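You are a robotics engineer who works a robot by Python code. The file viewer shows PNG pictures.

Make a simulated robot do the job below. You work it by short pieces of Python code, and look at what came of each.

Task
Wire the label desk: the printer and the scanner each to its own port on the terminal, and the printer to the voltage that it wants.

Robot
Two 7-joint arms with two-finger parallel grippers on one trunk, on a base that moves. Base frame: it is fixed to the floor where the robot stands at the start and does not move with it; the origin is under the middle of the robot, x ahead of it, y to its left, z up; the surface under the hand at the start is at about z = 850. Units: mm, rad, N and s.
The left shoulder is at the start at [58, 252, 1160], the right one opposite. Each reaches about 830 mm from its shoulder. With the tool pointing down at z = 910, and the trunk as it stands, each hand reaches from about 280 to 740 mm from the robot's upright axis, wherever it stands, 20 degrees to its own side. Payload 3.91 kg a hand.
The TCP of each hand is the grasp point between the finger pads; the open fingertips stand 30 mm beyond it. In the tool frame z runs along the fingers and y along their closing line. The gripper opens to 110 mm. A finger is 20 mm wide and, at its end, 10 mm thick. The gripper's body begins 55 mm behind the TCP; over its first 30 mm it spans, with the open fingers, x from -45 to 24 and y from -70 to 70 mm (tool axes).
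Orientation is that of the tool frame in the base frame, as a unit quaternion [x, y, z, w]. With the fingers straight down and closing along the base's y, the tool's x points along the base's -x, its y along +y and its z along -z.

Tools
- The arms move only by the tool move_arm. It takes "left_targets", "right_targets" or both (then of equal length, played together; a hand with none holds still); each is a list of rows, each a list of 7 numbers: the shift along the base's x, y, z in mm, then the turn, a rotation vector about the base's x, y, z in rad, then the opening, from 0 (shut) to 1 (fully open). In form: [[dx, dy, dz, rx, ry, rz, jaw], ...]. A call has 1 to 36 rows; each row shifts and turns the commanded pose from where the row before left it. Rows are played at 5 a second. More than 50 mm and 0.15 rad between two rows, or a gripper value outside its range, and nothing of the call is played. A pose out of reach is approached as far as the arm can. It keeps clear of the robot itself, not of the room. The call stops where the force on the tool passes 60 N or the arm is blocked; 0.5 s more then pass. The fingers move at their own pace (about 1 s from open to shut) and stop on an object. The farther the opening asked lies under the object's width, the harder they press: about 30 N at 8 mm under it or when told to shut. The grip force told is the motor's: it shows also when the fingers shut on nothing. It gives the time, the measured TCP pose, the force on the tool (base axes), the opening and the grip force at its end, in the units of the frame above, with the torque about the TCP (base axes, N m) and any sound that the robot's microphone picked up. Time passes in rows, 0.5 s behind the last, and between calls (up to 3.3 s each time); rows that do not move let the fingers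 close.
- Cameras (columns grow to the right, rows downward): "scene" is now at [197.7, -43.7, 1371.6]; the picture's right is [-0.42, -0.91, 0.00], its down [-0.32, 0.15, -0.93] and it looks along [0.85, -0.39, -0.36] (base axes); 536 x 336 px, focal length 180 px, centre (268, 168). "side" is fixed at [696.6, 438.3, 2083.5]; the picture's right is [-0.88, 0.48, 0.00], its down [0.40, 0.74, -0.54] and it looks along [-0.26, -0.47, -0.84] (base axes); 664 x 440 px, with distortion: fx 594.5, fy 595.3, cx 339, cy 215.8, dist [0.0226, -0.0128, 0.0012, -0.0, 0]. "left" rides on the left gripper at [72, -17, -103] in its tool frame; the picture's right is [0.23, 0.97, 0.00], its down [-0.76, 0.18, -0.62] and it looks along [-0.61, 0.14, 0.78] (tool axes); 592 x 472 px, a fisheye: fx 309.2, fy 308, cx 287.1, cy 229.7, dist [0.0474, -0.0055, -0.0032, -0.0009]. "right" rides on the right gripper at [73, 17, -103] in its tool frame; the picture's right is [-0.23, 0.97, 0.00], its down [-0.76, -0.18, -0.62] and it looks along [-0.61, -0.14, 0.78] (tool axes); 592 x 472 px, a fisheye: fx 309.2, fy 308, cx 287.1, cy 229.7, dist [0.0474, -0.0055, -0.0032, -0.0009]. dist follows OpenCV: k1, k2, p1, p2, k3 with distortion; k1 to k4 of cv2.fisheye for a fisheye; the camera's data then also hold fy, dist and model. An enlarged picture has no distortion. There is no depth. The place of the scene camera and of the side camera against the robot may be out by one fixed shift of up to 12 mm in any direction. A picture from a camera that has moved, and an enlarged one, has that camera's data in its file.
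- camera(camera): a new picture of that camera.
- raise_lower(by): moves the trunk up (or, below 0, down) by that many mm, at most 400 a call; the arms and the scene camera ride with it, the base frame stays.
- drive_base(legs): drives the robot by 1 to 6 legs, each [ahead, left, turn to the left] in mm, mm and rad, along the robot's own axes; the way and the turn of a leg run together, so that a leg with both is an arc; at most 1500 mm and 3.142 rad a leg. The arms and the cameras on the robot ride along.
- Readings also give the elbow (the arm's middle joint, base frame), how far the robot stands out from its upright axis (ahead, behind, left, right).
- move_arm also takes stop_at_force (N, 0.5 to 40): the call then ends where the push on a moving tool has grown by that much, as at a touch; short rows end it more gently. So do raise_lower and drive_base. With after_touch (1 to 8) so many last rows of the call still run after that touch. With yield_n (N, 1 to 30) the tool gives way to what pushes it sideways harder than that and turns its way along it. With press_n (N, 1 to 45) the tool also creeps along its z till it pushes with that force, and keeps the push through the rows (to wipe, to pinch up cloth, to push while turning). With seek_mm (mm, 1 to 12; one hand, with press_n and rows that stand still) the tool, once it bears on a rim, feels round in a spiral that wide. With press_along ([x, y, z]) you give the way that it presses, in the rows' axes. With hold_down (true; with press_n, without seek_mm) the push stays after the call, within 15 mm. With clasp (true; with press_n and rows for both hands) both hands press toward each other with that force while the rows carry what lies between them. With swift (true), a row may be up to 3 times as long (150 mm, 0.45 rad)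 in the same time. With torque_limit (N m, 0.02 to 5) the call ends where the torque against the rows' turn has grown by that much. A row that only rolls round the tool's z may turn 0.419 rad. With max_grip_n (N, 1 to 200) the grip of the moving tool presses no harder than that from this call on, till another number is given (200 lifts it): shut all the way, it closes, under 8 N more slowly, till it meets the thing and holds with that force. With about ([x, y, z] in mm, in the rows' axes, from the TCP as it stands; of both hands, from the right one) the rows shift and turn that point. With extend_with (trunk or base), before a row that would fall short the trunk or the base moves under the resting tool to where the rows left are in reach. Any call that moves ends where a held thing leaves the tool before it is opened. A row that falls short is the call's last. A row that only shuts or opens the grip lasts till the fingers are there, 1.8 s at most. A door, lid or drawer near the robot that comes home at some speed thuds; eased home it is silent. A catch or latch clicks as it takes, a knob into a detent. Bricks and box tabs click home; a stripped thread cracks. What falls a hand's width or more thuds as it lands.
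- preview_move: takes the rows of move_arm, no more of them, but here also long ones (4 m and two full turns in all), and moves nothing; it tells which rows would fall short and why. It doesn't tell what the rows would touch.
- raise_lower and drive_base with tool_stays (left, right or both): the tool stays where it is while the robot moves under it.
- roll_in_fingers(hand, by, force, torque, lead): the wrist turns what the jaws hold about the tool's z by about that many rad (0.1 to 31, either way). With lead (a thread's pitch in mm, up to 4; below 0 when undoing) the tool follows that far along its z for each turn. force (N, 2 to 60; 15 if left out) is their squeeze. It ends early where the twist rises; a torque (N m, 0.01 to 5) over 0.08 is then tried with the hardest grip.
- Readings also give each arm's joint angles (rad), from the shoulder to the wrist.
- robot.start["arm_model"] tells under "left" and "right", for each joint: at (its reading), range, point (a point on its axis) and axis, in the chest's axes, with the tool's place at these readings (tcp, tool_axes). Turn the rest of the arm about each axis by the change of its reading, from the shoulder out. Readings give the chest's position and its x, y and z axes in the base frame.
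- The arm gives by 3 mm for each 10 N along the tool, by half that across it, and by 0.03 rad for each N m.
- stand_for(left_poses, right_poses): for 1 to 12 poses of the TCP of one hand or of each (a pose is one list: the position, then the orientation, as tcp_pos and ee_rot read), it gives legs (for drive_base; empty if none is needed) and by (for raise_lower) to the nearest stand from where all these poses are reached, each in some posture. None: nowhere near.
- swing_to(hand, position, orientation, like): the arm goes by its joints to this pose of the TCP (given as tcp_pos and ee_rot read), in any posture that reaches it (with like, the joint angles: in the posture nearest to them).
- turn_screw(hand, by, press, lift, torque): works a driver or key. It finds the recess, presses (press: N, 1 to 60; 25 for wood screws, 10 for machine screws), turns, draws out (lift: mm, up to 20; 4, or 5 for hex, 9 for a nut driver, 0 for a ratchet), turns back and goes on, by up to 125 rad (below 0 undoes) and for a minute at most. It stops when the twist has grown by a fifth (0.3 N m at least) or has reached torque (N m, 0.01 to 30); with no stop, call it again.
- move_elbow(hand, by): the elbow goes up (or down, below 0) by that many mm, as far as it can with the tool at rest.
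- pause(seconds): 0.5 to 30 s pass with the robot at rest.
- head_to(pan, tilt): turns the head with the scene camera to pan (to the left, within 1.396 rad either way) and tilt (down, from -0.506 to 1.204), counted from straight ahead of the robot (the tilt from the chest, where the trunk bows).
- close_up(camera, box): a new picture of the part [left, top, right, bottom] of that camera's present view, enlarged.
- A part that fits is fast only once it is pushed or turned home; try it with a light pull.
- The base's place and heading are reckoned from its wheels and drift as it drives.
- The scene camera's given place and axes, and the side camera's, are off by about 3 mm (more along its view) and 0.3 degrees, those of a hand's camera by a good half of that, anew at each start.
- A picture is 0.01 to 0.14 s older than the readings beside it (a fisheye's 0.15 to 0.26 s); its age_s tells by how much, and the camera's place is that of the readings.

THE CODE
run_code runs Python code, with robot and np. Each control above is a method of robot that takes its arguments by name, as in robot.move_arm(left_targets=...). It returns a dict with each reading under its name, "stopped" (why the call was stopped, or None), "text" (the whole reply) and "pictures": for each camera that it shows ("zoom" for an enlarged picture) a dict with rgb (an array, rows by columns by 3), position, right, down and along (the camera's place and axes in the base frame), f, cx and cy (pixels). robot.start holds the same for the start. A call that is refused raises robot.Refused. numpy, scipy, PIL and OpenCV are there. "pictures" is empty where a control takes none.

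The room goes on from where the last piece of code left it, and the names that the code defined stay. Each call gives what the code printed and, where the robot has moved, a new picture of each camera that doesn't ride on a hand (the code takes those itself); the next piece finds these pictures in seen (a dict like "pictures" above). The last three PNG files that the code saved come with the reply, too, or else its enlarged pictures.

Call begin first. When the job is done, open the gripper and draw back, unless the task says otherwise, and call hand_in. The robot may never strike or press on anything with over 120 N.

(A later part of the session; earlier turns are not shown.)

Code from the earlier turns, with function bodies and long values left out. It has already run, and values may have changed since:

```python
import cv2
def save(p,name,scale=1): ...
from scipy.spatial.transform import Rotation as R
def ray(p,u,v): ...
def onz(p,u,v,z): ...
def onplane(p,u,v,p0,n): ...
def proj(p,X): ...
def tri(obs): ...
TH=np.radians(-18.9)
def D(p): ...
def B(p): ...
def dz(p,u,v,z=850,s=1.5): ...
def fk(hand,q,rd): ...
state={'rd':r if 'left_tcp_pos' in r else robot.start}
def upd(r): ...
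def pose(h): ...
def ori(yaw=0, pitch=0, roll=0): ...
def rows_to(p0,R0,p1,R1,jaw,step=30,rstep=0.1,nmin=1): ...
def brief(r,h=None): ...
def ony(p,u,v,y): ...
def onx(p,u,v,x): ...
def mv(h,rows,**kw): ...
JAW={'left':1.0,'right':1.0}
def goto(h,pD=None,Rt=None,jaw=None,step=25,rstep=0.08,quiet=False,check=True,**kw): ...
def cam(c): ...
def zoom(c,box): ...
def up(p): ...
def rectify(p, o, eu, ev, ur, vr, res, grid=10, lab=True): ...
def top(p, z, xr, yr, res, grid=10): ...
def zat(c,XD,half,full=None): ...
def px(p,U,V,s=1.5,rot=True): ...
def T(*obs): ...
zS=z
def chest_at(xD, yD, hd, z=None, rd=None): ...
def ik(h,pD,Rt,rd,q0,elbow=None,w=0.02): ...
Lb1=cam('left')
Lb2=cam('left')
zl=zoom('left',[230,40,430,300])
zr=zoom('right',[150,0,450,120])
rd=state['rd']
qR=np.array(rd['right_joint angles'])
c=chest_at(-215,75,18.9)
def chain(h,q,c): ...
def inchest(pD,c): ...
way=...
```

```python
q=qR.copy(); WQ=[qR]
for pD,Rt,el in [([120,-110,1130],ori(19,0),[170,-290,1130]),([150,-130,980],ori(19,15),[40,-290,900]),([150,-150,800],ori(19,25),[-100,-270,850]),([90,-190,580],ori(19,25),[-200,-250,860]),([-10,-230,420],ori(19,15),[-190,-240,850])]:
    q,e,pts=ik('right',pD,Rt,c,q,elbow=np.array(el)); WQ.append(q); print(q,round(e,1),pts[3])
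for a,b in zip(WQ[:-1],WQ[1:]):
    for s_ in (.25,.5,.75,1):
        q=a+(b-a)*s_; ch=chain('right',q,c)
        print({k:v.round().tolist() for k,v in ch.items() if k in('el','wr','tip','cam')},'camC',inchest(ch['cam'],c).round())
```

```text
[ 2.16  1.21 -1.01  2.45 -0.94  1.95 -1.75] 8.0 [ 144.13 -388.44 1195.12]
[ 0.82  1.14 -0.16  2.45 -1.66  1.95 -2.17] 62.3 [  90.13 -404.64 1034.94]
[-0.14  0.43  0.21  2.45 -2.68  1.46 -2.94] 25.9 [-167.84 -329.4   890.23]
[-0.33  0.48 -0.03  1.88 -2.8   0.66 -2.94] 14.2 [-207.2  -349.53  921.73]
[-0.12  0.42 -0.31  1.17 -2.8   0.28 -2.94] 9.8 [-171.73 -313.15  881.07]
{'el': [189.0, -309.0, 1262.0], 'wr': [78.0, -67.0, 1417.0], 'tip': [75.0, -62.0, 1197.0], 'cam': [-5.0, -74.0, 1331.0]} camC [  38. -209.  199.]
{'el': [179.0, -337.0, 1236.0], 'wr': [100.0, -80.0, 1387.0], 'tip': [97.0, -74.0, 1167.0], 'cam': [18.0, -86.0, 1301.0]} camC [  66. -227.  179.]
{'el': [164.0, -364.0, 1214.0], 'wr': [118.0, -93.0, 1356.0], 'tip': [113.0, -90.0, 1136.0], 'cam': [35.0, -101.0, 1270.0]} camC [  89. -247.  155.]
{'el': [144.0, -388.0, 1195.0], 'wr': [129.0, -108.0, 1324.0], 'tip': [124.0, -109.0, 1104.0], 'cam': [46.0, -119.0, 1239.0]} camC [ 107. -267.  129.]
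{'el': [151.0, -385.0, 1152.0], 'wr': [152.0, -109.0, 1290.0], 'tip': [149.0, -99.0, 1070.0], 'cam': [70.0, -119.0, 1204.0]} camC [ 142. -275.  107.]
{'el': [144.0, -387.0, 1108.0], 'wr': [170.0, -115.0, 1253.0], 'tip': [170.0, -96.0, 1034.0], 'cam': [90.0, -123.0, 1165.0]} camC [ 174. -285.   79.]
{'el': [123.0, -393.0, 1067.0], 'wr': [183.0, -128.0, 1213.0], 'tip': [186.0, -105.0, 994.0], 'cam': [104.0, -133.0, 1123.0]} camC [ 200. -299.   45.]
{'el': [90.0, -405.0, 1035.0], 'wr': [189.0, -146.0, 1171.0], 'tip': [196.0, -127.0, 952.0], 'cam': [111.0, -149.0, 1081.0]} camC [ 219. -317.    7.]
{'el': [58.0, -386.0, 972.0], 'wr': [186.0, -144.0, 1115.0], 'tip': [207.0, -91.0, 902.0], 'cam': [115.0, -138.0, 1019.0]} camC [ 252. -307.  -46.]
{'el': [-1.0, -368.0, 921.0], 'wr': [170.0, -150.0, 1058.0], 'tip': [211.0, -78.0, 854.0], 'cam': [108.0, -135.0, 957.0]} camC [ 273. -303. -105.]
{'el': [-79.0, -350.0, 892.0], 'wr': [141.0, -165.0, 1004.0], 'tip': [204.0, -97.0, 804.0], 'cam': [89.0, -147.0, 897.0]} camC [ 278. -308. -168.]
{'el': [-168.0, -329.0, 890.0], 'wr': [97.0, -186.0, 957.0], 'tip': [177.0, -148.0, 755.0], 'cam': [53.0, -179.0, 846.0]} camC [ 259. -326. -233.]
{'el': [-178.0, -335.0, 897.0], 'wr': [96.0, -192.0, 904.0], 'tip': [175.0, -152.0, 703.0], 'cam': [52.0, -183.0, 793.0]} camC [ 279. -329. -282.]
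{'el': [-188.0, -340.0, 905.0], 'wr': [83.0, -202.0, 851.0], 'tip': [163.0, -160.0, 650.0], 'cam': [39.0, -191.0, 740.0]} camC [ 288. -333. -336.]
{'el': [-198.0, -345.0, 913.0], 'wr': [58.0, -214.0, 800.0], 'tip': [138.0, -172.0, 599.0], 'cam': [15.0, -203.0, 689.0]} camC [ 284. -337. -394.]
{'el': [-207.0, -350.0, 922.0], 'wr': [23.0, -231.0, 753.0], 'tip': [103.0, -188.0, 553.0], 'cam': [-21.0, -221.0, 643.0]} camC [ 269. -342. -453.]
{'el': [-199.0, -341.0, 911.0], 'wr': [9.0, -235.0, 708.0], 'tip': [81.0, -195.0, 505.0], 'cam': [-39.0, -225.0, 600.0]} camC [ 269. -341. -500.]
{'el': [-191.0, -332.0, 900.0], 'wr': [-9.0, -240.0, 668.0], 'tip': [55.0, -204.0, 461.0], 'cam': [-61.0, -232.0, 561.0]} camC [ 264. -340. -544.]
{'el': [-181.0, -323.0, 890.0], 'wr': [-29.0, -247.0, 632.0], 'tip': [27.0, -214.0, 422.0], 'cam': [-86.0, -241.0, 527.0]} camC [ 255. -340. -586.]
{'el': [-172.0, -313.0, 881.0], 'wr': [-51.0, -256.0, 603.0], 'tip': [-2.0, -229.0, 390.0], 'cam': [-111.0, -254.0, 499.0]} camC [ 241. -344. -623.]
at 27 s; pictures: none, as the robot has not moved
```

```python
c=chest_at(-330,90,18.9)
q=qR.copy(); WQ=[qR]
for pD,Rt,el in [([110,-30,1130],ori(19,0),[100,-230,1150]),([130,-40,960],ori(19,10),[20,-230,950]),([110,-60,780],ori(19,25),[-100,-230,850]),([20,-100,580],ori(19,30),[-230,-220,840]),([-110,-170,410],ori(19,15),[-290,-220,840])]:
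    q,e,pts=ik('right',pD,Rt,c,q,elbow=np.array(el)); WQ.append(q); print(q,round(e,1),pts[3])
for a,b in zip(WQ[:-1],WQ[1:]):
    for s_ in (.25,.5,.75,1):
        q=a+(b-a)*s_; ch=chain('right',q,c)
        print({k:v.round().tolist() for k,v in ch.items() if k in('el','wr','tip','cam')},'camC',inchest(ch['cam'],c).round())
save(top(Lb2,0,(-1600,300),(-600,600),0.45,200),'a.png')
save(top(Lb1,0,(-1600,300),(-600,600),0.45,200),'b.png')
```

```text
[ 2.14  0.97 -1.18  2.13 -1.22  1.95 -1.91] 0.0 [  79.89 -311.71 1197.44]
[ 1.17  0.93 -0.63  2.33 -1.95  1.95 -2.09] 0.1 [  35.85 -323.39 1016.68]
[ 0.26  0.66 -0.27  2.31 -2.8   1.5  -2.54] 0.2 [-151.99 -323.77  887.92]
[-0.14  0.42 -0.13  1.83 -2.8   0.68 -2.94] 30.8 [-287.72 -303.68  884.78]
[-0.03  0.37 -0.35  1.13 -2.8   0.32 -2.94] 17.4 [-271.71 -275.47  864.57]
{'el': [82.0, -276.0, 1265.0], 'wr': [-17.0, -32.0, 1425.0], 'tip': [-22.0, -23.0, 1205.0], 'cam': [-100.0, -38.0, 1339.0]} camC [  57. -195.  217.]
{'el': [84.0, -288.0, 1242.0], 'wr': [29.0, -27.0, 1397.0], 'tip': [24.0, -15.0, 1178.0], 'cam': [-55.0, -32.0, 1312.0]} camC [ 110. -203.  211.]
{'el': [84.0, -299.0, 1219.0], 'wr': [72.0, -26.0, 1362.0], 'tip': [68.0, -17.0, 1142.0], 'cam': [-11.0, -32.0, 1276.0]} camC [ 162. -218.  195.]
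{'el': [80.0, -312.0, 1197.0], 'wr': [110.0, -30.0, 1320.0], 'tip': [110.0, -30.0, 1100.0], 'cam': [29.0, -40.0, 1233.0]} camC [ 212. -238.  171.]
{'el': [84.0, -309.0, 1150.0], 'wr': [114.0, -28.0, 1274.0], 'tip': [123.0, -24.0, 1054.0], 'cam': [37.0, -39.0, 1184.0]} camC [ 240. -240.  130.]
{'el': [78.0, -310.0, 1103.0], 'wr': [114.0, -31.0, 1229.0], 'tip': [132.0, -22.0, 1010.0], 'cam': [41.0, -41.0, 1136.0]} camC [ 262. -243.   87.]
{'el': [62.0, -315.0, 1057.0], 'wr': [109.0, -39.0, 1187.0], 'tip': [135.0, -26.0, 969.0], 'cam': [39.0, -46.0, 1090.0]} camC [ 278. -247.   45.]
{'el': [36.0, -323.0, 1017.0], 'wr': [99.0, -51.0, 1147.0], 'tip': [135.0, -38.0, 930.0], 'cam': [33.0, -55.0, 1047.0]} camC [ 288. -254.    2.]
{'el': [6.0, -319.0, 971.0], 'wr': [94.0, -51.0, 1097.0], 'tip': [140.0, -19.0, 884.0], 'cam': [33.0, -49.0, 994.0]} camC [ 313. -248.  -45.]
{'el': [-37.0, -318.0, 932.0], 'wr': [82.0, -57.0, 1047.0], 'tip': [141.0, -15.0, 839.0], 'cam': [28.0, -49.0, 941.0]} camC [ 330. -247.  -96.]
{'el': [-90.0, -320.0, 903.0], 'wr': [63.0, -69.0, 998.0], 'tip': [136.0, -26.0, 795.0], 'cam': [15.0, -60.0, 889.0]} camC [ 338. -252. -150.]
{'el': [-152.0, -324.0, 888.0], 'wr': [34.0, -86.0, 952.0], 'tip': [122.0, -56.0, 753.0], 'cam': [-5.0, -82.0, 840.0]} camC [ 335. -267. -205.]
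{'el': [-184.0, -319.0, 881.0], 'wr': [32.0, -99.0, 900.0], 'tip': [115.0, -54.0, 702.0], 'cam': [-10.0, -89.0, 789.0]} camC [ 350. -272. -255.]
{'el': [-218.0, -314.0, 878.0], 'wr': [17.0, -117.0, 846.0], 'tip': [99.0, -61.0, 650.0], 'cam': [-25.0, -102.0, 736.0]} camC [ 355. -280. -310.]
{'el': [-253.0, -309.0, 879.0], 'wr': [-10.0, -138.0, 794.0], 'tip': [73.0, -76.0, 600.0], 'cam': [-51.0, -120.0, 683.0]} camC [ 349. -288. -371.]
{'el': [-288.0, -304.0, 885.0], 'wr': [-51.0, -163.0, 746.0], 'tip': [37.0, -100.0, 554.0], 'cam': [-90.0, -143.0, 635.0]} camC [ 330. -298. -434.]
{'el': [-284.0, -297.0, 879.0], 'wr': [-68.0, -169.0, 699.0], 'tip': [9.0, -112.0, 502.0], 'cam': [-113.0, -152.0, 590.0]} camC [ 325. -298. -484.]
{'el': [-280.0, -290.0, 874.0], 'wr': [-90.0, -178.0, 658.0], 'tip': [-24.0, -127.0, 454.0], 'cam': [-142.0, -164.0, 551.0]} camC [ 314. -300. -533.]
{'el': [-276.0, -283.0, 869.0], 'wr': [-117.0, -189.0, 622.0], 'tip': [-62.0, -146.0, 413.0], 'cam': [-174.0, -179.0, 517.0]} camC [ 296. -305. -578.]
{'el': [-272.0, -275.0, 865.0], 'wr': [-147.0, -204.0, 592.0], 'tip': [-101.0, -169.0, 379.0], 'cam': [-208.0, -198.0, 490.0]} camC [ 272. -312. -619.]
at 27 s; pictures: a.png, b.png
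```

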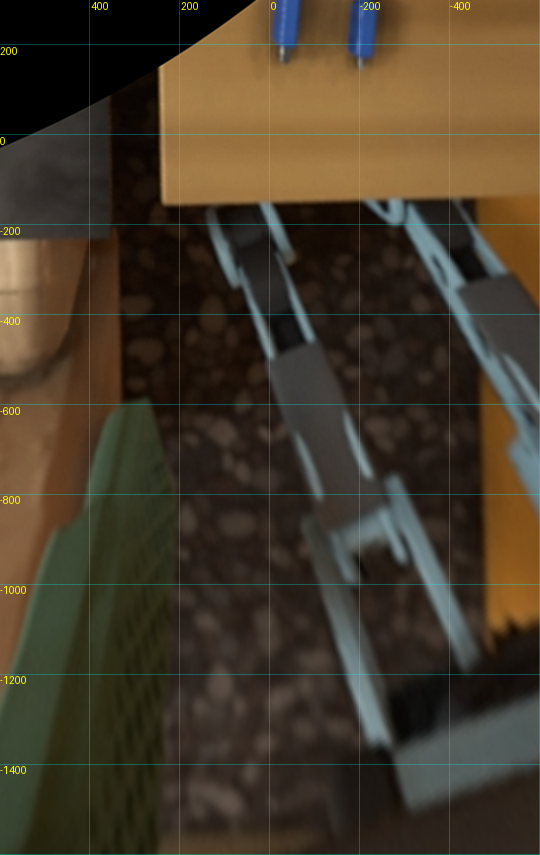

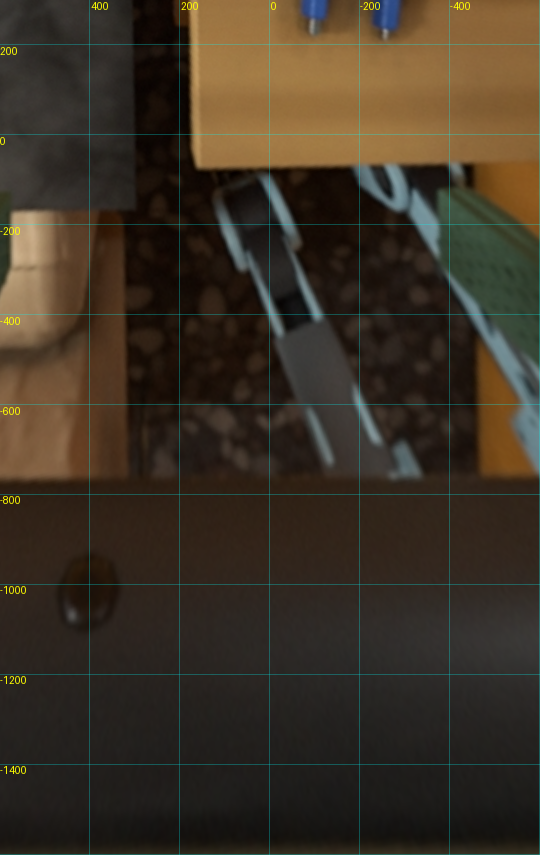

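```python
goto('left',[330,230,1070],ori(110,0),quiet=True)
goto('left',[330,230,1070],ori(10,0))
def base():
    x,y,h=state['rd']['robot x, y, heading']; d=D([x,y,0]); return d[0],d[1],np.degrees(h-TH)
def drive(xD,yD,hd=None,**kw):
    x0,y0,h0=base()
    if hd is None: hd=h0
    dh=np.radians(hd-h0); a=np.radians(h0)
    dx,dy=xD-x0,yD-y0
    v=np.array([dx*np.cos(a)+dy*np.sin(a),-dx*np.sin(a)+dy*np.cos(a)])
    if abs(dh)>1e-3:
        M=np.array([[np.sin(dh),-(1-np.cos(dh))],[1-np.cos(dh),np.sin(dh)]])/dh
        v=np.linalg.solve(M,v)
    r=upd(robot.drive_base(legs=[[float(v[0]),float(v[1]),float(dh)]],**kw))
    print('base',np.round(base(),1),'stands',r['stands out']); brief(r); return r
drive(-330,85)
```

```text
left tcpD [ 330.58  228.29 1070.3 ] F_D [ 0.19 -0.25  0.6 ] gap 110.2 gf 0.1 elbowD [ 200.82  501.7  1196.4 ] q [2.103, 0.572, -1.353, 2.093, -1.356, 1.763, -1.749]
  | left joints allow a turn about the tool's z of: [1.222, -4.887]
base [-338.5   80.9   19.4] stands [438.0, 283.0, 478.0, 543.0]
left tcpD [ -10.3   310.72 1070.4 ] F_D [-0.48  0.79  0.2 ] gap 110.2 gf 0.1 elbowD [-139.96  583.53 1193.6 ] q [2.101, 0.574, -1.353, 2.093, -1.358, 1.763, -1.749]
right tcpD [ -68.8   -44.17 1255.4 ] F_D [-1.11  0.47  0.3 ] gap 110.1 gf 0.0 elbowD [  77.87 -274.37 1289.6 ] q [2.464, 0.773, -0.869, 2.257, -0.564, 2.012, -1.279]
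at 38 s; pictures: scene, side
```

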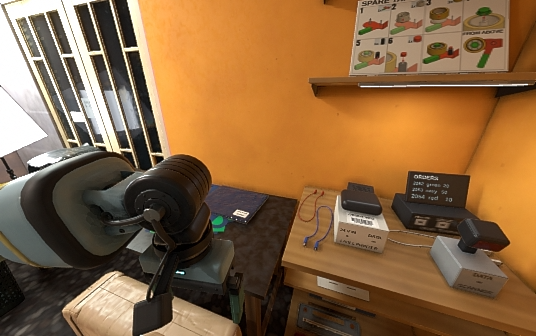

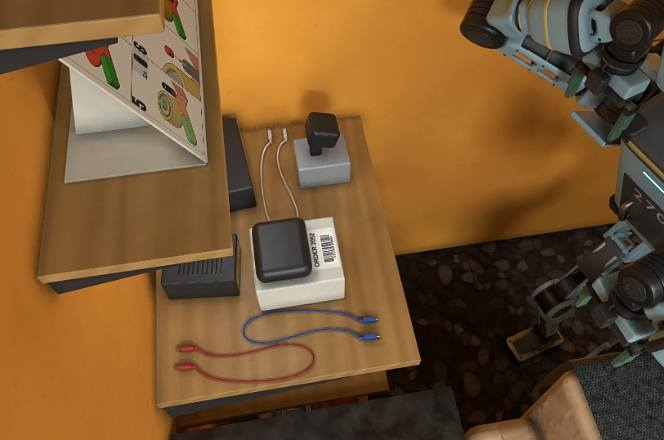

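```python
def swing(h,q):
    t,ax,pts=fk(h,q,state['rd'])
    r=upd(robot.swing_to(hand=h,position=[float(x) for x in t],orientation=[float(x) for x in R.from_matrix(ax).as_quat()],like=[float(x) for x in q]))
    brief(r,h); return r
r=mv('right',[[0,0,0,0,0,0,0.2]]); JAW['right']=0.2
for q in WQ[1:3]:
    r=swing('right',q)
    if r['stopped']: break
```

```text
right tcpD [ 107.45  -33.82 1131.5 ] F_D [-0.54 -0.29  0.2 ] gap 21.5 gf 0.1 elbowD [  78.05 -319.34 1199.1 ] q [2.152, 0.974, -1.196, 2.126, -1.216, 1.943, -1.908]
right tcpD [129.65 -45.24 961.2 ] F_D [-0.16  0.16  0.  ] gap 21.5 gf 0.1 elbowD [  39.72 -339.54 1038.1 ] q [1.237, 0.986, -0.724, 2.327, -1.92, 1.876, -2.066]
at 44 s; pictures: scene, side
```

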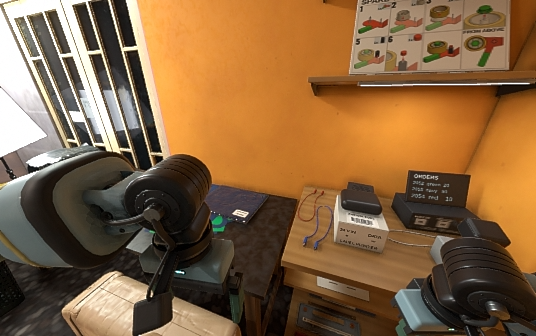

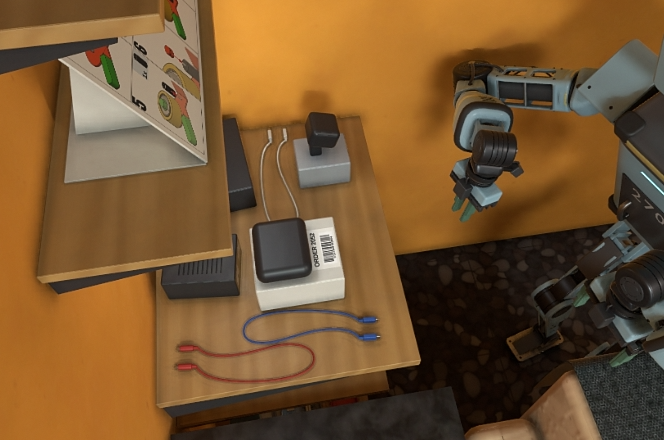

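```python
c=state['rd']; q0=np.array(c['right_joint angles'])
W2=[q0,np.array([0.55,0.55,-0.3,2.1,-2.4,1.5,-2.2]),np.array([0.1,0.3,-0.1,1.7,-2.5,0.9,-2.2]),np.array([0.1,0.15,0,0.8,-2.3,0.35,-2.0])]
ok=True
for a,b in zip(W2[:-1],W2[1:]):
    for s_ in (.25,.5,.75,1):
        q=a+(b-a)*s_; ch=chain('right',q,c)
        print({k:v.round().tolist() for k,v in ch.items() if k in('el','wr','tip','cam')})
        if min(v[1] for v in ch.values())<-345 or max(v[0] for v in ch.values())>185: ok=False
print(ok)
if ok:
    for q in W2[1:]:
        r=swing('right',q)
        if r['stopped']: break
    print(r['stands out'])
```

```text
{'el': [25.0, -321.0, 992.0], 'wr': [108.0, -50.0, 1114.0], 'tip': [143.0, -6.0, 901.0], 'cam': [42.0, -38.0, 1016.0]}
{'el': [-1.0, -304.0, 948.0], 'wr': [116.0, -47.0, 1074.0], 'tip': [150.0, 22.0, 867.0], 'cam': [49.0, -18.0, 979.0]}
{'el': [-38.0, -289.0, 908.0], 'wr': [118.0, -51.0, 1027.0], 'tip': [154.0, 36.0, 828.0], 'cam': [52.0, -6.0, 938.0]}
{'el': [-86.0, -276.0, 876.0], 'wr': [112.0, -61.0, 975.0], 'tip': [154.0, 34.0, 781.0], 'cam': [50.0, -2.0, 892.0]}
{'el': [-122.0, -271.0, 862.0], 'wr': [108.0, -73.0, 919.0], 'tip': [151.0, 32.0, 731.0], 'cam': [49.0, -1.0, 845.0]}
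{'el': [-160.0, -265.0, 852.0], 'wr': [93.0, -89.0, 861.0], 'tip': [139.0, 21.0, 676.0], 'cam': [41.0, -5.0, 795.0]}
{'el': [-199.0, -260.0, 847.0], 'wr': [65.0, -107.0, 804.0], 'tip': [116.0, 1.0, 619.0], 'cam': [21.0, -15.0, 742.0]}
{'el': [-240.0, -255.0, 848.0], 'wr': [24.0, -129.0, 749.0], 'tip': [80.0, -27.0, 562.0], 'cam': [-10.0, -31.0, 690.0]}
{'el': [-245.0, -244.0, 845.0], 'wr': [4.0, -151.0, 688.0], 'tip': [58.0, -58.0, 496.0], 'cam': [-16.0, -47.0, 633.0]}
{'el': [-249.0, -234.0, 842.0], 'wr': [-31.0, -173.0, 633.0], 'tip': [21.0, -93.0, 434.0], 'cam': [-35.0, -67.0, 578.0]}
{'el': [-254.0, -223.0, 840.0], 'wr': [-79.0, -193.0, 587.0], 'tip': [-34.0, -130.0, 381.0], 'cam': [-67.0, -89.0, 528.0]}
{'el': [-258.0, -213.0, 838.0], 'wr': [-139.0, -208.0, 553.0], 'tip': [-104.0, -166.0, 340.0], 'cam': [-114.0, -113.0, 487.0]}
True
right tcpD [148.75  20.59 807.3 ] F_D [ 0.25 -0.12 -0.5 ] gap 21.5 gf 0.0 elbowD [ -90.66 -269.92  871.6 ] q [0.538, 0.525, -0.276, 2.103, -2.416, 1.518, -2.225]
right tcpD [ 72.68 -40.33 587.9 ] F_D [0.35 0.22 0.2 ] gap 21.5 gf 0.0 elbowD [-229.62 -268.77  851.3 ] q [0.105, 0.354, -0.148, 1.7, -2.482, 0.864, -2.15]
right tcpD [-110.11 -171.41  367.8 ] F_D [-0.51  0.25  0.  ] gap 21.5 gf 0.0 elbowD [-254.87 -216.    840.5 ] q [0.105, 0.178, -0.068, 0.785, -2.248, 0.323, -1.983]
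[441.0, 282.0, 476.0, 409.0]
at 50 s; pictures: scene, side
```

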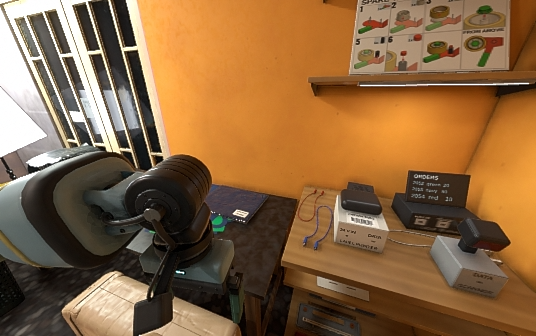

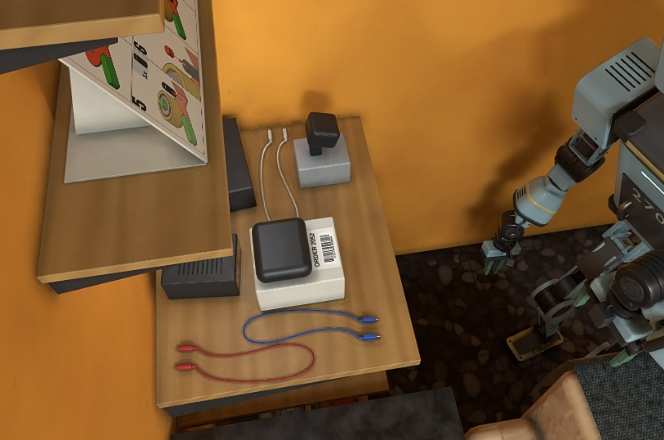

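```python
r=swing('right',np.array([0.0,0.0,0,0.65,-2.0,0.1,-1.9])); print(r['stands out'])
qL=np.array(state['rd']['left_joint angles'])
TG=[('prD',[395,-34,920],ori(0,0)),('pr24',[395,50,920],ori(0,0)),('blue',[375,170,880],ori(180,0)),('red',[770,170,880],ori(0,0)),('red20',[765,170,880],ori(0,20)),('ps',[610,-60,920],ori(0,0)),('tP',[575,-235,920],ori(5,0)),('tS',[590,-385,920],ori(5,0)),('tS15',[585,-385,920],ori(5,15)),('sc',[330,-275,920],ori(0,0)),('wh',[510,-380,880],ori(-90,15)),('mid',[400,-140,880],ori(0,0))]
for st in [(40,0,0),(60,-30,-15),(90,-50,-40)]:
    c=chest_at(*st); print('stand',st,'shoulder',D(fk('left',qL,c)[2][1]))
    for n,pD,Rt in TG:
        q,e,pts=ik('left',pD,Rt,c,qL)
        print('  ',n,q,round(e,1),'elbow',pts[3].round())
```

```text
right tcpD [-242.99 -136.78  350.7 ] F_D [ 0.6   0.42 -1.1 ] gap 21.5 gf 0.1 elbowD [-305.61 -175.56  843.7 ] q [-0.002, 0.0, 0.002, 0.654, -2.049, 0.101, -1.855]
[441.0, 282.0, 475.0, 325.0]
stand (40, 0, 0) shoulder [  98.33  249.83 1159.64]
   prD [ 1.86  0.16 -1.59  1.93 -1.72  1.58 -1.37] 0.0 elbow [ 428.  273. 1112.]
   pr24 [ 1.84  0.42 -1.57  2.14 -1.73  1.59 -1.43] 0.0 elbow [ 410.  358. 1109.]
   blue [ 2.91 -0.34 -2.51  2.45 -2.44  0.32 -2.94] 140.1 elbow [ 306.  121. 1387.]
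   red [ 1.84 -0.03 -1.28  0.19 -1.9   1.37 -2.93] 28.8 elbow [ 427.  211. 1114.]
   red20 [ 1.86  0.24 -1.64  0.77 -1.79  1.11 -2.54] 0.0 elbow [ 425.  300. 1111.]
   ps [ 1.91 -0.1  -1.59  0.92 -1.63  1.51 -2.12] 0.0 elbow [ 425.  186. 1131.]
   tP [ 1.88 -0.34 -1.57  0.85 -1.7   1.34 -1.86] 56.9 elbow [ 399.  109. 1125.]
   tS [ 1.84 -0.34 -1.57  0.95 -1.78  1.01 -1.74] 165.0 elbow [ 398.  109. 1111.]
   tS15 [ 1.81 -0.34 -1.57  1.03 -2.07  1.03 -1.65] 156.2 elbow [ 396.  109. 1102.]
   sc [ 1.78 -0.34 -1.57  1.49 -1.8   1.43 -1.31] 59.1 elbow [ 394.  109. 1093.]
   wh [ 1.78 -0.34 -1.7   1.15 -1.96  0.85 -2.94] 121.4 elbow [ 393.  110. 1090.]
   mid [ 1.81 -0.16 -1.66  1.54 -1.76  1.5  -1.42] 0.0 elbow [ 416.  167. 1096.]
stand (60, -30, -15) shoulder [ 181.01  196.22 1159.64]
   prD [ 1.8   0.52 -1.56  2.3  -1.76  1.62 -1.11] 0.0 elbow [ 505.  254. 1100.]
   pr24 [ 2.26  0.73 -2.05  2.45 -1.66  1.23 -1.19] 6.9 elbow [ 485.  322. 1216.]
   blue [ 2.31 -0.25 -2.51  2.45 -1.93  1.13 -2.94] 185.5 elbow [ 454.   19. 1235.]
   red [ 1.84  0.67 -1.55  0.95 -1.63  1.43 -2.6 ] 0.0 elbow [ 495.  302. 1115.]
   red20 [ 1.82  0.88 -1.6   1.39 -1.92  1.15 -2.27] 0.0 elbow [ 467.  364. 1117.]
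   ps [ 1.89  0.46 -1.55  1.54 -1.67  1.53 -1.8 ] 0.0 elbow [ 511.  232. 1125.]
   tP [ 1.91 -0.07 -1.59  1.03 -1.64  1.51 -1.68] 0.0 elbow [ 484.   59. 1129.]
   tS [ 1.9  -0.34 -1.57  0.66 -1.68  1.29 -1.78] 65.9 elbow [ 436.  -18. 1128.]
   tS15 [ 1.87 -0.34 -1.57  0.79 -1.96  1.31 -1.64] 56.4 elbow [ 435.  -17. 1121.]
   sc [ 1.87 -0.25 -1.62  1.56 -1.69  1.55 -1.06] 0.0 elbow [ 454.    8. 1119.]
   wh [ 1.98 -0.32 -1.92  1.02 -1.57  0.95 -2.94] 40.8 elbow [ 443.  -11. 1144.]
   mid [ 1.76  0.21 -1.62  1.94 -1.82  1.56 -1.14] 0.0 elbow [ 502.  151. 1080.]
stand (90, -50, -40) shoulder [ 295.28  103.89 1159.64]
   prD [ 2.56  0.6  -2.47  2.45 -1.39  0.93 -0.94] 70.1 elbow [ 601.   71. 1291.]
   pr24 [ 2.5   1.2  -2.51  2.45 -1.42  1.22 -1.37] 109.6 elbow [ 592.  250. 1205.]
   blue [ 1.36  0.42 -2.51  2.45 -2.35  1.95 -2.94] 200.7 elbow [552.  45. 954.]
   red [ 1.81  1.59 -1.65  1.61 -1.58  1.3  -2.42] 0.0 elbow [ 528.  343. 1153.]
   red20 [ 1.8   1.73 -1.72  1.9  -1.96  1.04 -2.13] 0.0 elbow [ 492.  374. 1160.]
   ps [ 1.83  1.23 -1.54  2.15 -1.69  1.49 -1.52] 0.0 elbow [ 596.  247. 1137.]
   tP [ 1.85  0.68 -1.52  1.81 -1.7   1.55 -1.22] 0.0 elbow [ 625.   69. 1119.]
   tS [ 1.9   0.21 -1.56  1.13 -1.65  1.52 -1.44] 0.0 elbow [ 574.  -77. 1128.]
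   tS15 [ 1.93  0.19 -1.64  1.27 -1.86  1.55 -1.26] 0.0 elbow [ 570.  -84. 1135.]
   sc [ 1.8   0.2  -1.56  2.05 -1.75  1.64 -0.6 ] 0.0 elbow [ 568.  -79. 1095.]
   wh [ 1.83  0.35 -1.63  1.58 -1.83  1.21 -2.74] 0.0 elbow [ 593.  -36. 1105.]
   mid [ 1.63  0.69 -1.56  2.43 -1.93  1.63 -0.71] 0.0 elbow [ 614.   82. 1061.]
at 51 s; pictures: scene, side
```

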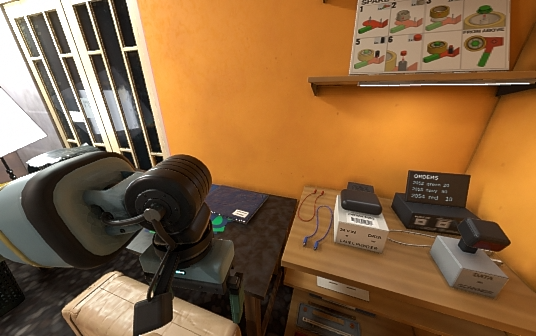

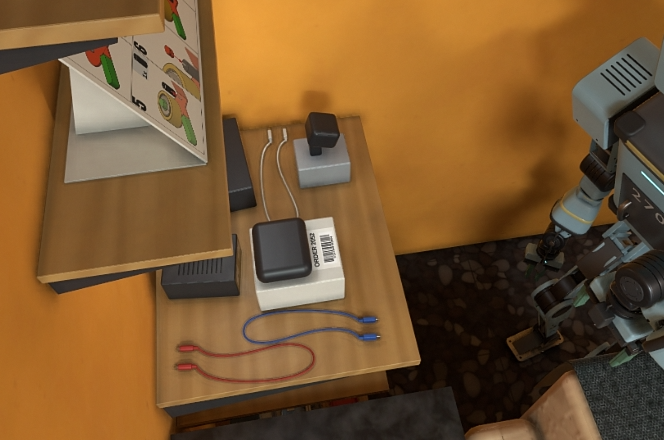

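```python
p,Rr=pose('left'); goto('left',D(p)+[0,-30,40],None,quiet=True)
drive(-200,-10,-8)
drive(30,-20,-8)
r=upd(robot.head_to(pan=0.0,tilt=0.65)); print(r['head pan, tilt'],r['stopped'])
```

```text
base [-202.4   -8.5   -7.7] stands [443.0, 282.0, 446.0, 325.0]
left tcpD [ 181.7    20.67 1108.8 ] F_D [-0.03 -0.22  0.3 ] gap 110.2 gf 0.1 elbowD [ 201.14  322.01 1233.3 ] q [2.22, 0.485, -1.356, 2.033, -1.25, 1.761, -1.696]
right tcpD [-213.66 -244.38  353.4 ] F_D [ 0.7  -0.82 -0.3 ] gap 21.5 gf 0.1 elbowD [-288.37 -250.62  844.9 ] q [-0.003, -0.007, 0.021, 0.661, -2.075, 0.11, -1.85]
base [ 32.6 -18.6  -7.7] stands [443.0, 282.0, 447.0, 325.0]
left tcpD [ 416.37   10.12 1110.2 ] F_D [-0.44 -0.26 -0.4 ] gap 110.2 gf 0.1 elbowD [ 438.07  309.8  1232.1 ] q [2.22, 0.485, -1.356, 2.033, -1.25, 1.761, -1.696]
right tcpD [  19.92 -256.37  353.2 ] F_D [-0.19 -0.06 -0.2 ] gap 21.5 gf 0.1 elbowD [ -57.19 -259.62  844.8 ] q [-0.003, -0.007, 0.021, 0.661, -2.075, 0.11, -1.85]
[-0.002, 0.649] None
at 57 s; pictures: scene, side
```

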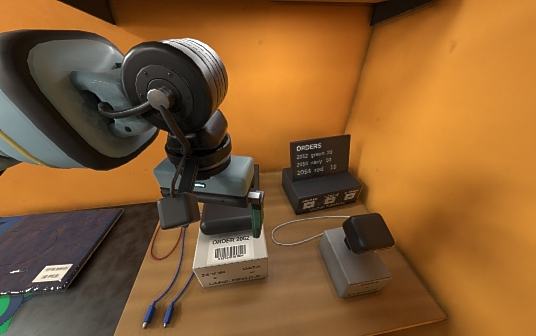

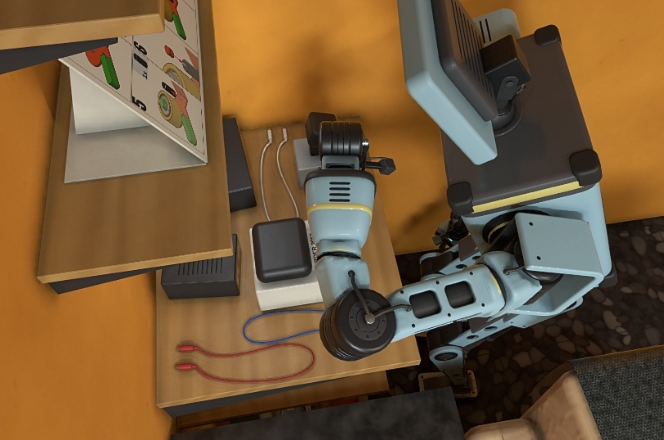

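```python
goto('left',[450,-60,1070],ori(-5,0),quiet=True)
goto('left',[545,-130,1060],ori(0,0))
L4=cam('left'); save(up(L4),'a.png',1.5)
zq4=zat('left',[635,-40,885],60,L4); save(up(zq4),'b.png',1.5)
zt4=zat('left',[595,-310,890],90,L4); save(up(zt4),'c.png',1.5)
```

```text
left tcpD [ 544.31 -128.31 1062.2 ] F_D [0.47 0.48 0.1 ] gap 110.2 gf 0.1 elbowD [ 447.11  162.38 1209.5 ] q [2.145, 0.045, -1.491, 1.246, -1.461, 1.695, -1.794]
  | left joints allow a turn about the tool's z of: [1.222, -4.887]
at 60 s; pictures: scene, side, a.png, b.png, c.png
```

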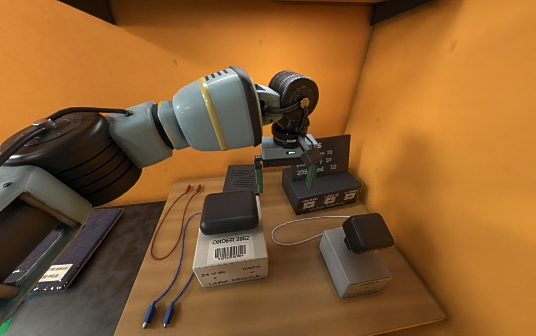

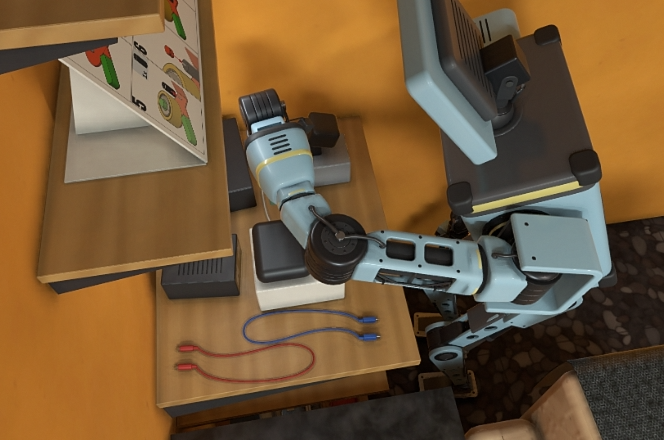

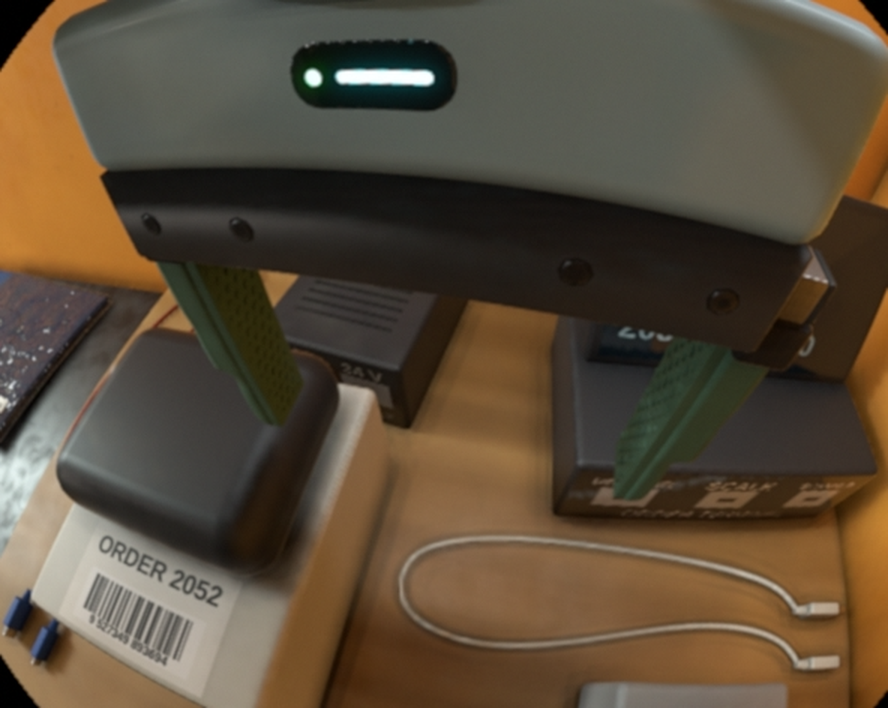

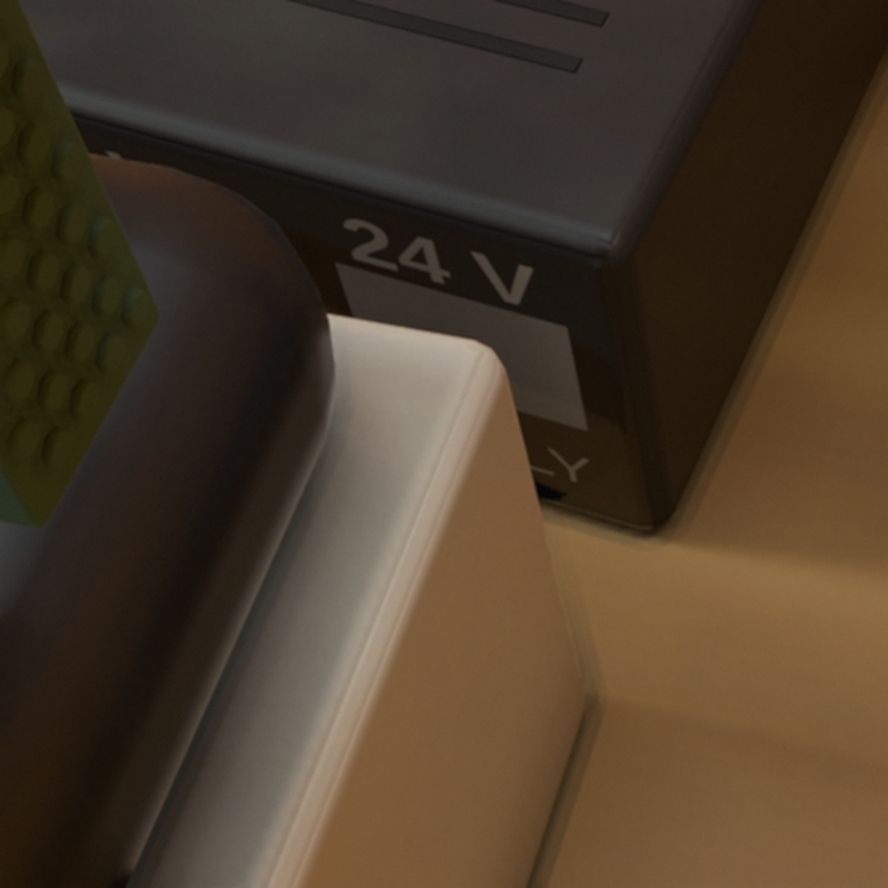

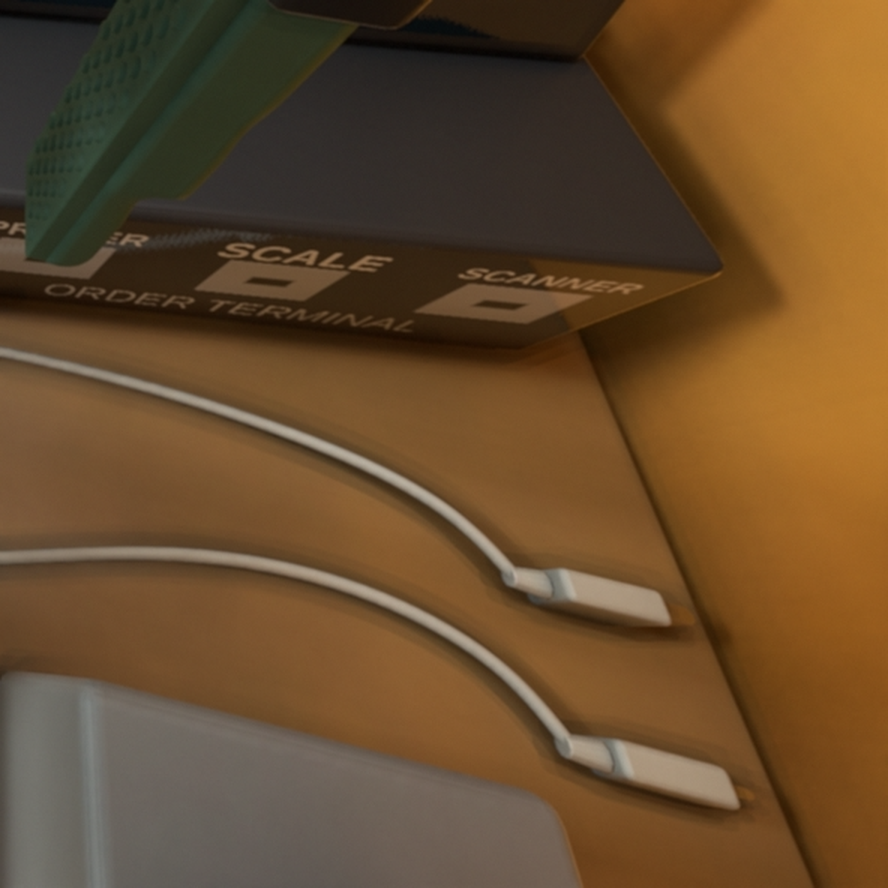

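```python
print('ps FR bot',D(onz(*px(zq4,658,528),851)),'printer BR bot',D(onz(*px(zq4,588,700),851)))
print('term FL bot',D(onz(*px(L4,557,513),851)),'FR',D(onz(*px(zt4,520,346),851)),'edge',D(onz(*px(zt4,583,333),850)),D(onz(*px(zt4,812,885),850)))
goto('left',[600,-110,1050],ori(35,0))
L5=cam('left'); save(up(L5),'a.png',1.5)
zq5=zat('left',[635,-40,885],70,L5); save(up(zq5),'b.png',1.5)
save(top(L5,851,(420,800),(-300,100),2.2,50),'c.png')
```

```text
ps FR bot [642.18 -66.36 851.  ] printer BR bot [609.36 -64.67 851.  ]
term FL bot [ 597.71 -190.35  851.  ] FR [ 625.6 -414.6  851. ] edge [ 637.03 -441.06  850.  ] [ 487.61 -440.93  850.  ]
left tcpD [ 601.3  -109.85 1049.1 ] F_D [ 0.44  0.89 -0.4 ] gap 110.2 gf 0.0 elbowD [ 447.51  155.65 1201.1 ] q [2.133, 0.024, -1.527, 1.028, -1.484, 1.682, -1.382]
  | left joints allow a turn about the tool's z of: [1.571, -4.363]
at 62 s; pictures: scene, side, a.png, b.png, c.png
```

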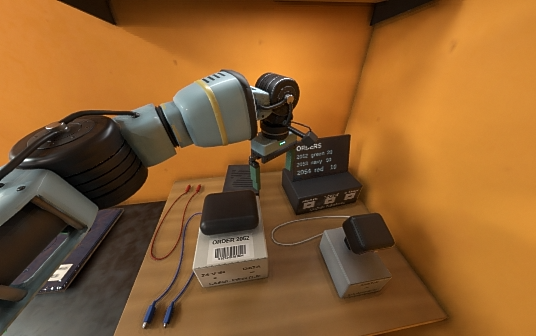

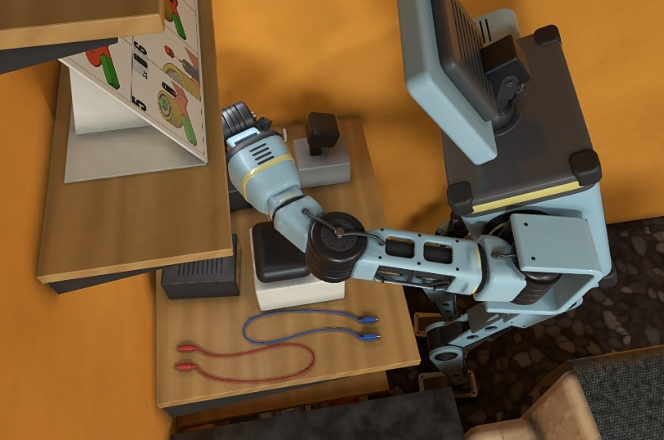

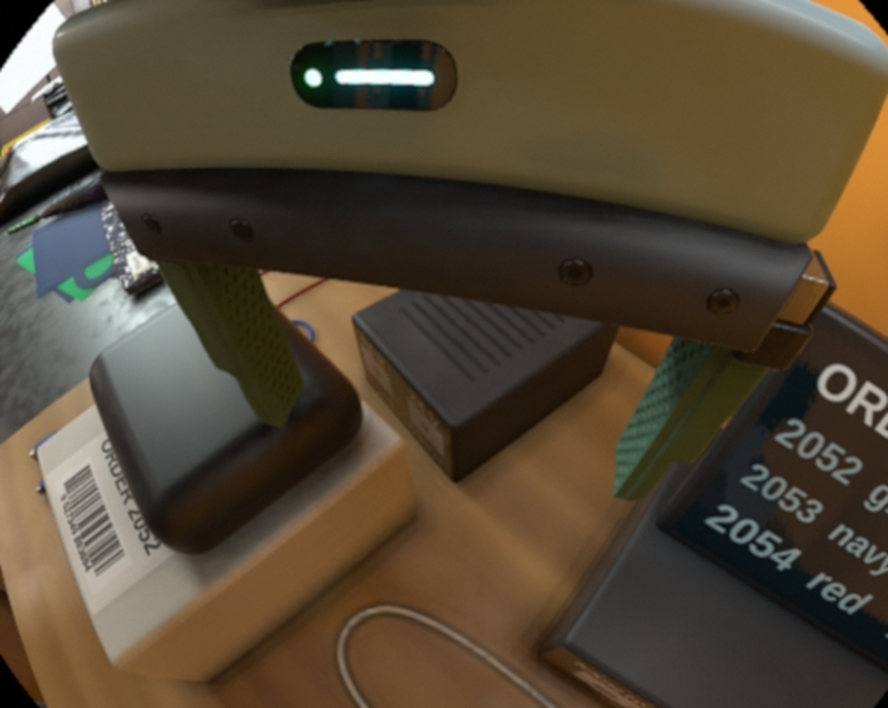

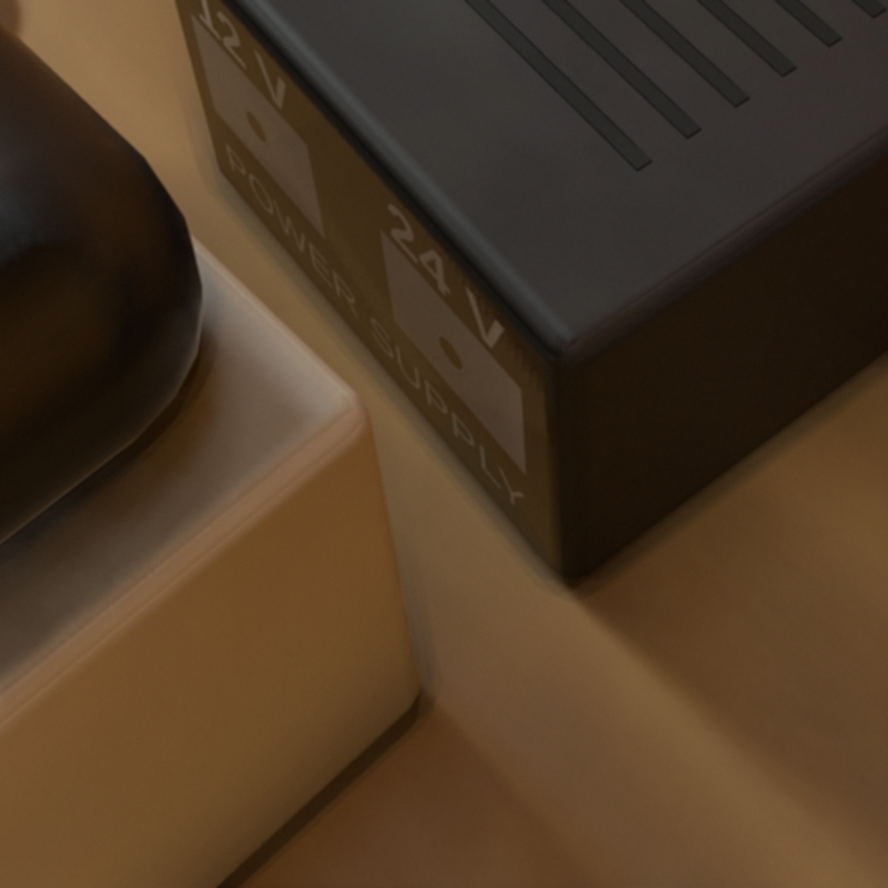

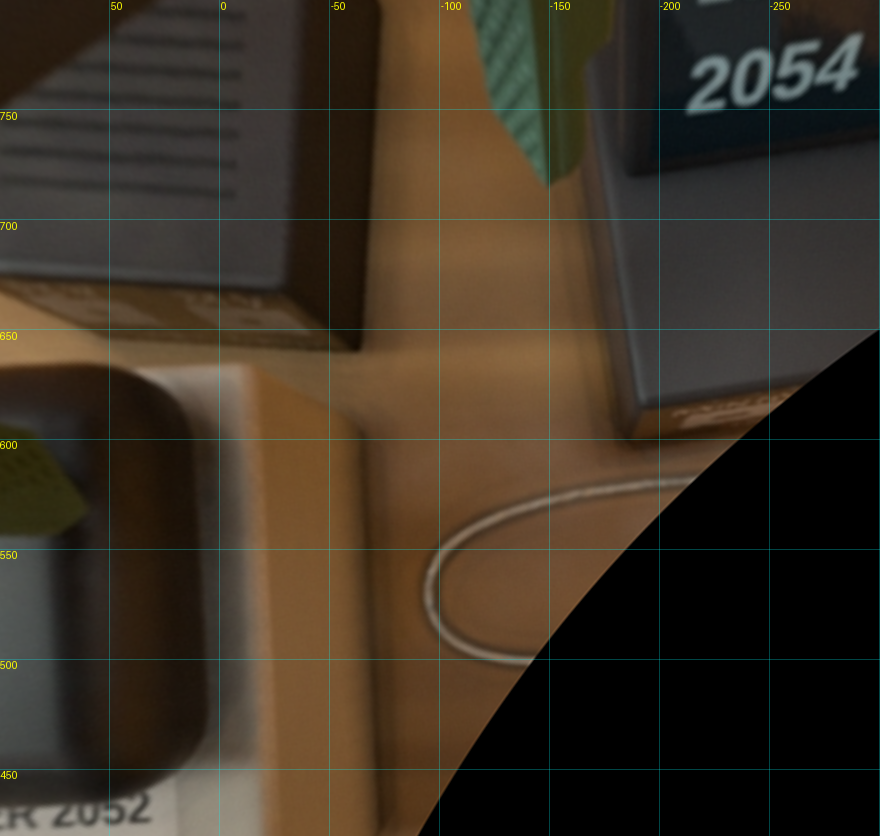

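```python
print('ps top FR',T(px(zq4,612,255),px(zq5,562,350)),'ps bot FR',T(px(zq4,658,528),px(zq5,572,582)))
print('printer top BR',T(px(zq4,490,352),px(zq5,358,405)),'bot',T(px(zq4,588,700),px(zq5,419,698)))
print('plate TR',T(px(zq4,568,326),px(zq5,520,388)),'plate BR',T(px(zq4,587,430),px(zq5,526,474)),'plate TL',T(px(zq4,337,264),px(zq5,383,232)))
CAL=[]
LAB=np.array([448,10,945.])
for pD,Rt in [([480,0,1050],ori(0,0)),([450,-30,1050],ori(30,10)),([430,20,1050],ori(70,0)),([450,40,1045],ori(110,0,0)),([450,20,1090],ori(50,0,15)),([450,40,1045],ori(0,0,-15)),([460,20,1045],ori(-35,0)),([450,10,1040],ori(0,22))]:
    try: goto('left',pD,Rt,quiet=True)
    except RuntimeError: continue
    upd(robot.pause(seconds=0.5))
    f=cam('left'); z=zat('left',LAB,85,f); CAL.append((f,z,pose('left')))
save(np.vstack([np.hstack([cv2.resize(c[1]['rgb'],(296,296)) for c in CAL[i:i+4]]+[np.zeros((296,296,3),np.uint8)]*(4-len(CAL[i:i+4]))) for i in (0,4)]),'a.png')
```

```text
ps top FR (array([635.69, -67.84, 937.12]), [1.64, 1.64]) ps bot FR (array([636.59, -68.14, 862.29]), [1.07, 1.07])
printer top BR (array([605.35, -64.29, 954.46]), [1.05, 1.05]) bot (array([604.97, -66.45, 862.11]), [1.08, 1.08])
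plate TR (array([633.6 , -60.6 , 920.64]), [1.22, 1.22]) plate BR (array([634.31, -60.04, 892.32]), [1.17, 1.17]) plate TL (array([635.62, -25.52, 921.43]), [0.66, 0.66])
at 85 s; pictures: scene, side, a.png
```

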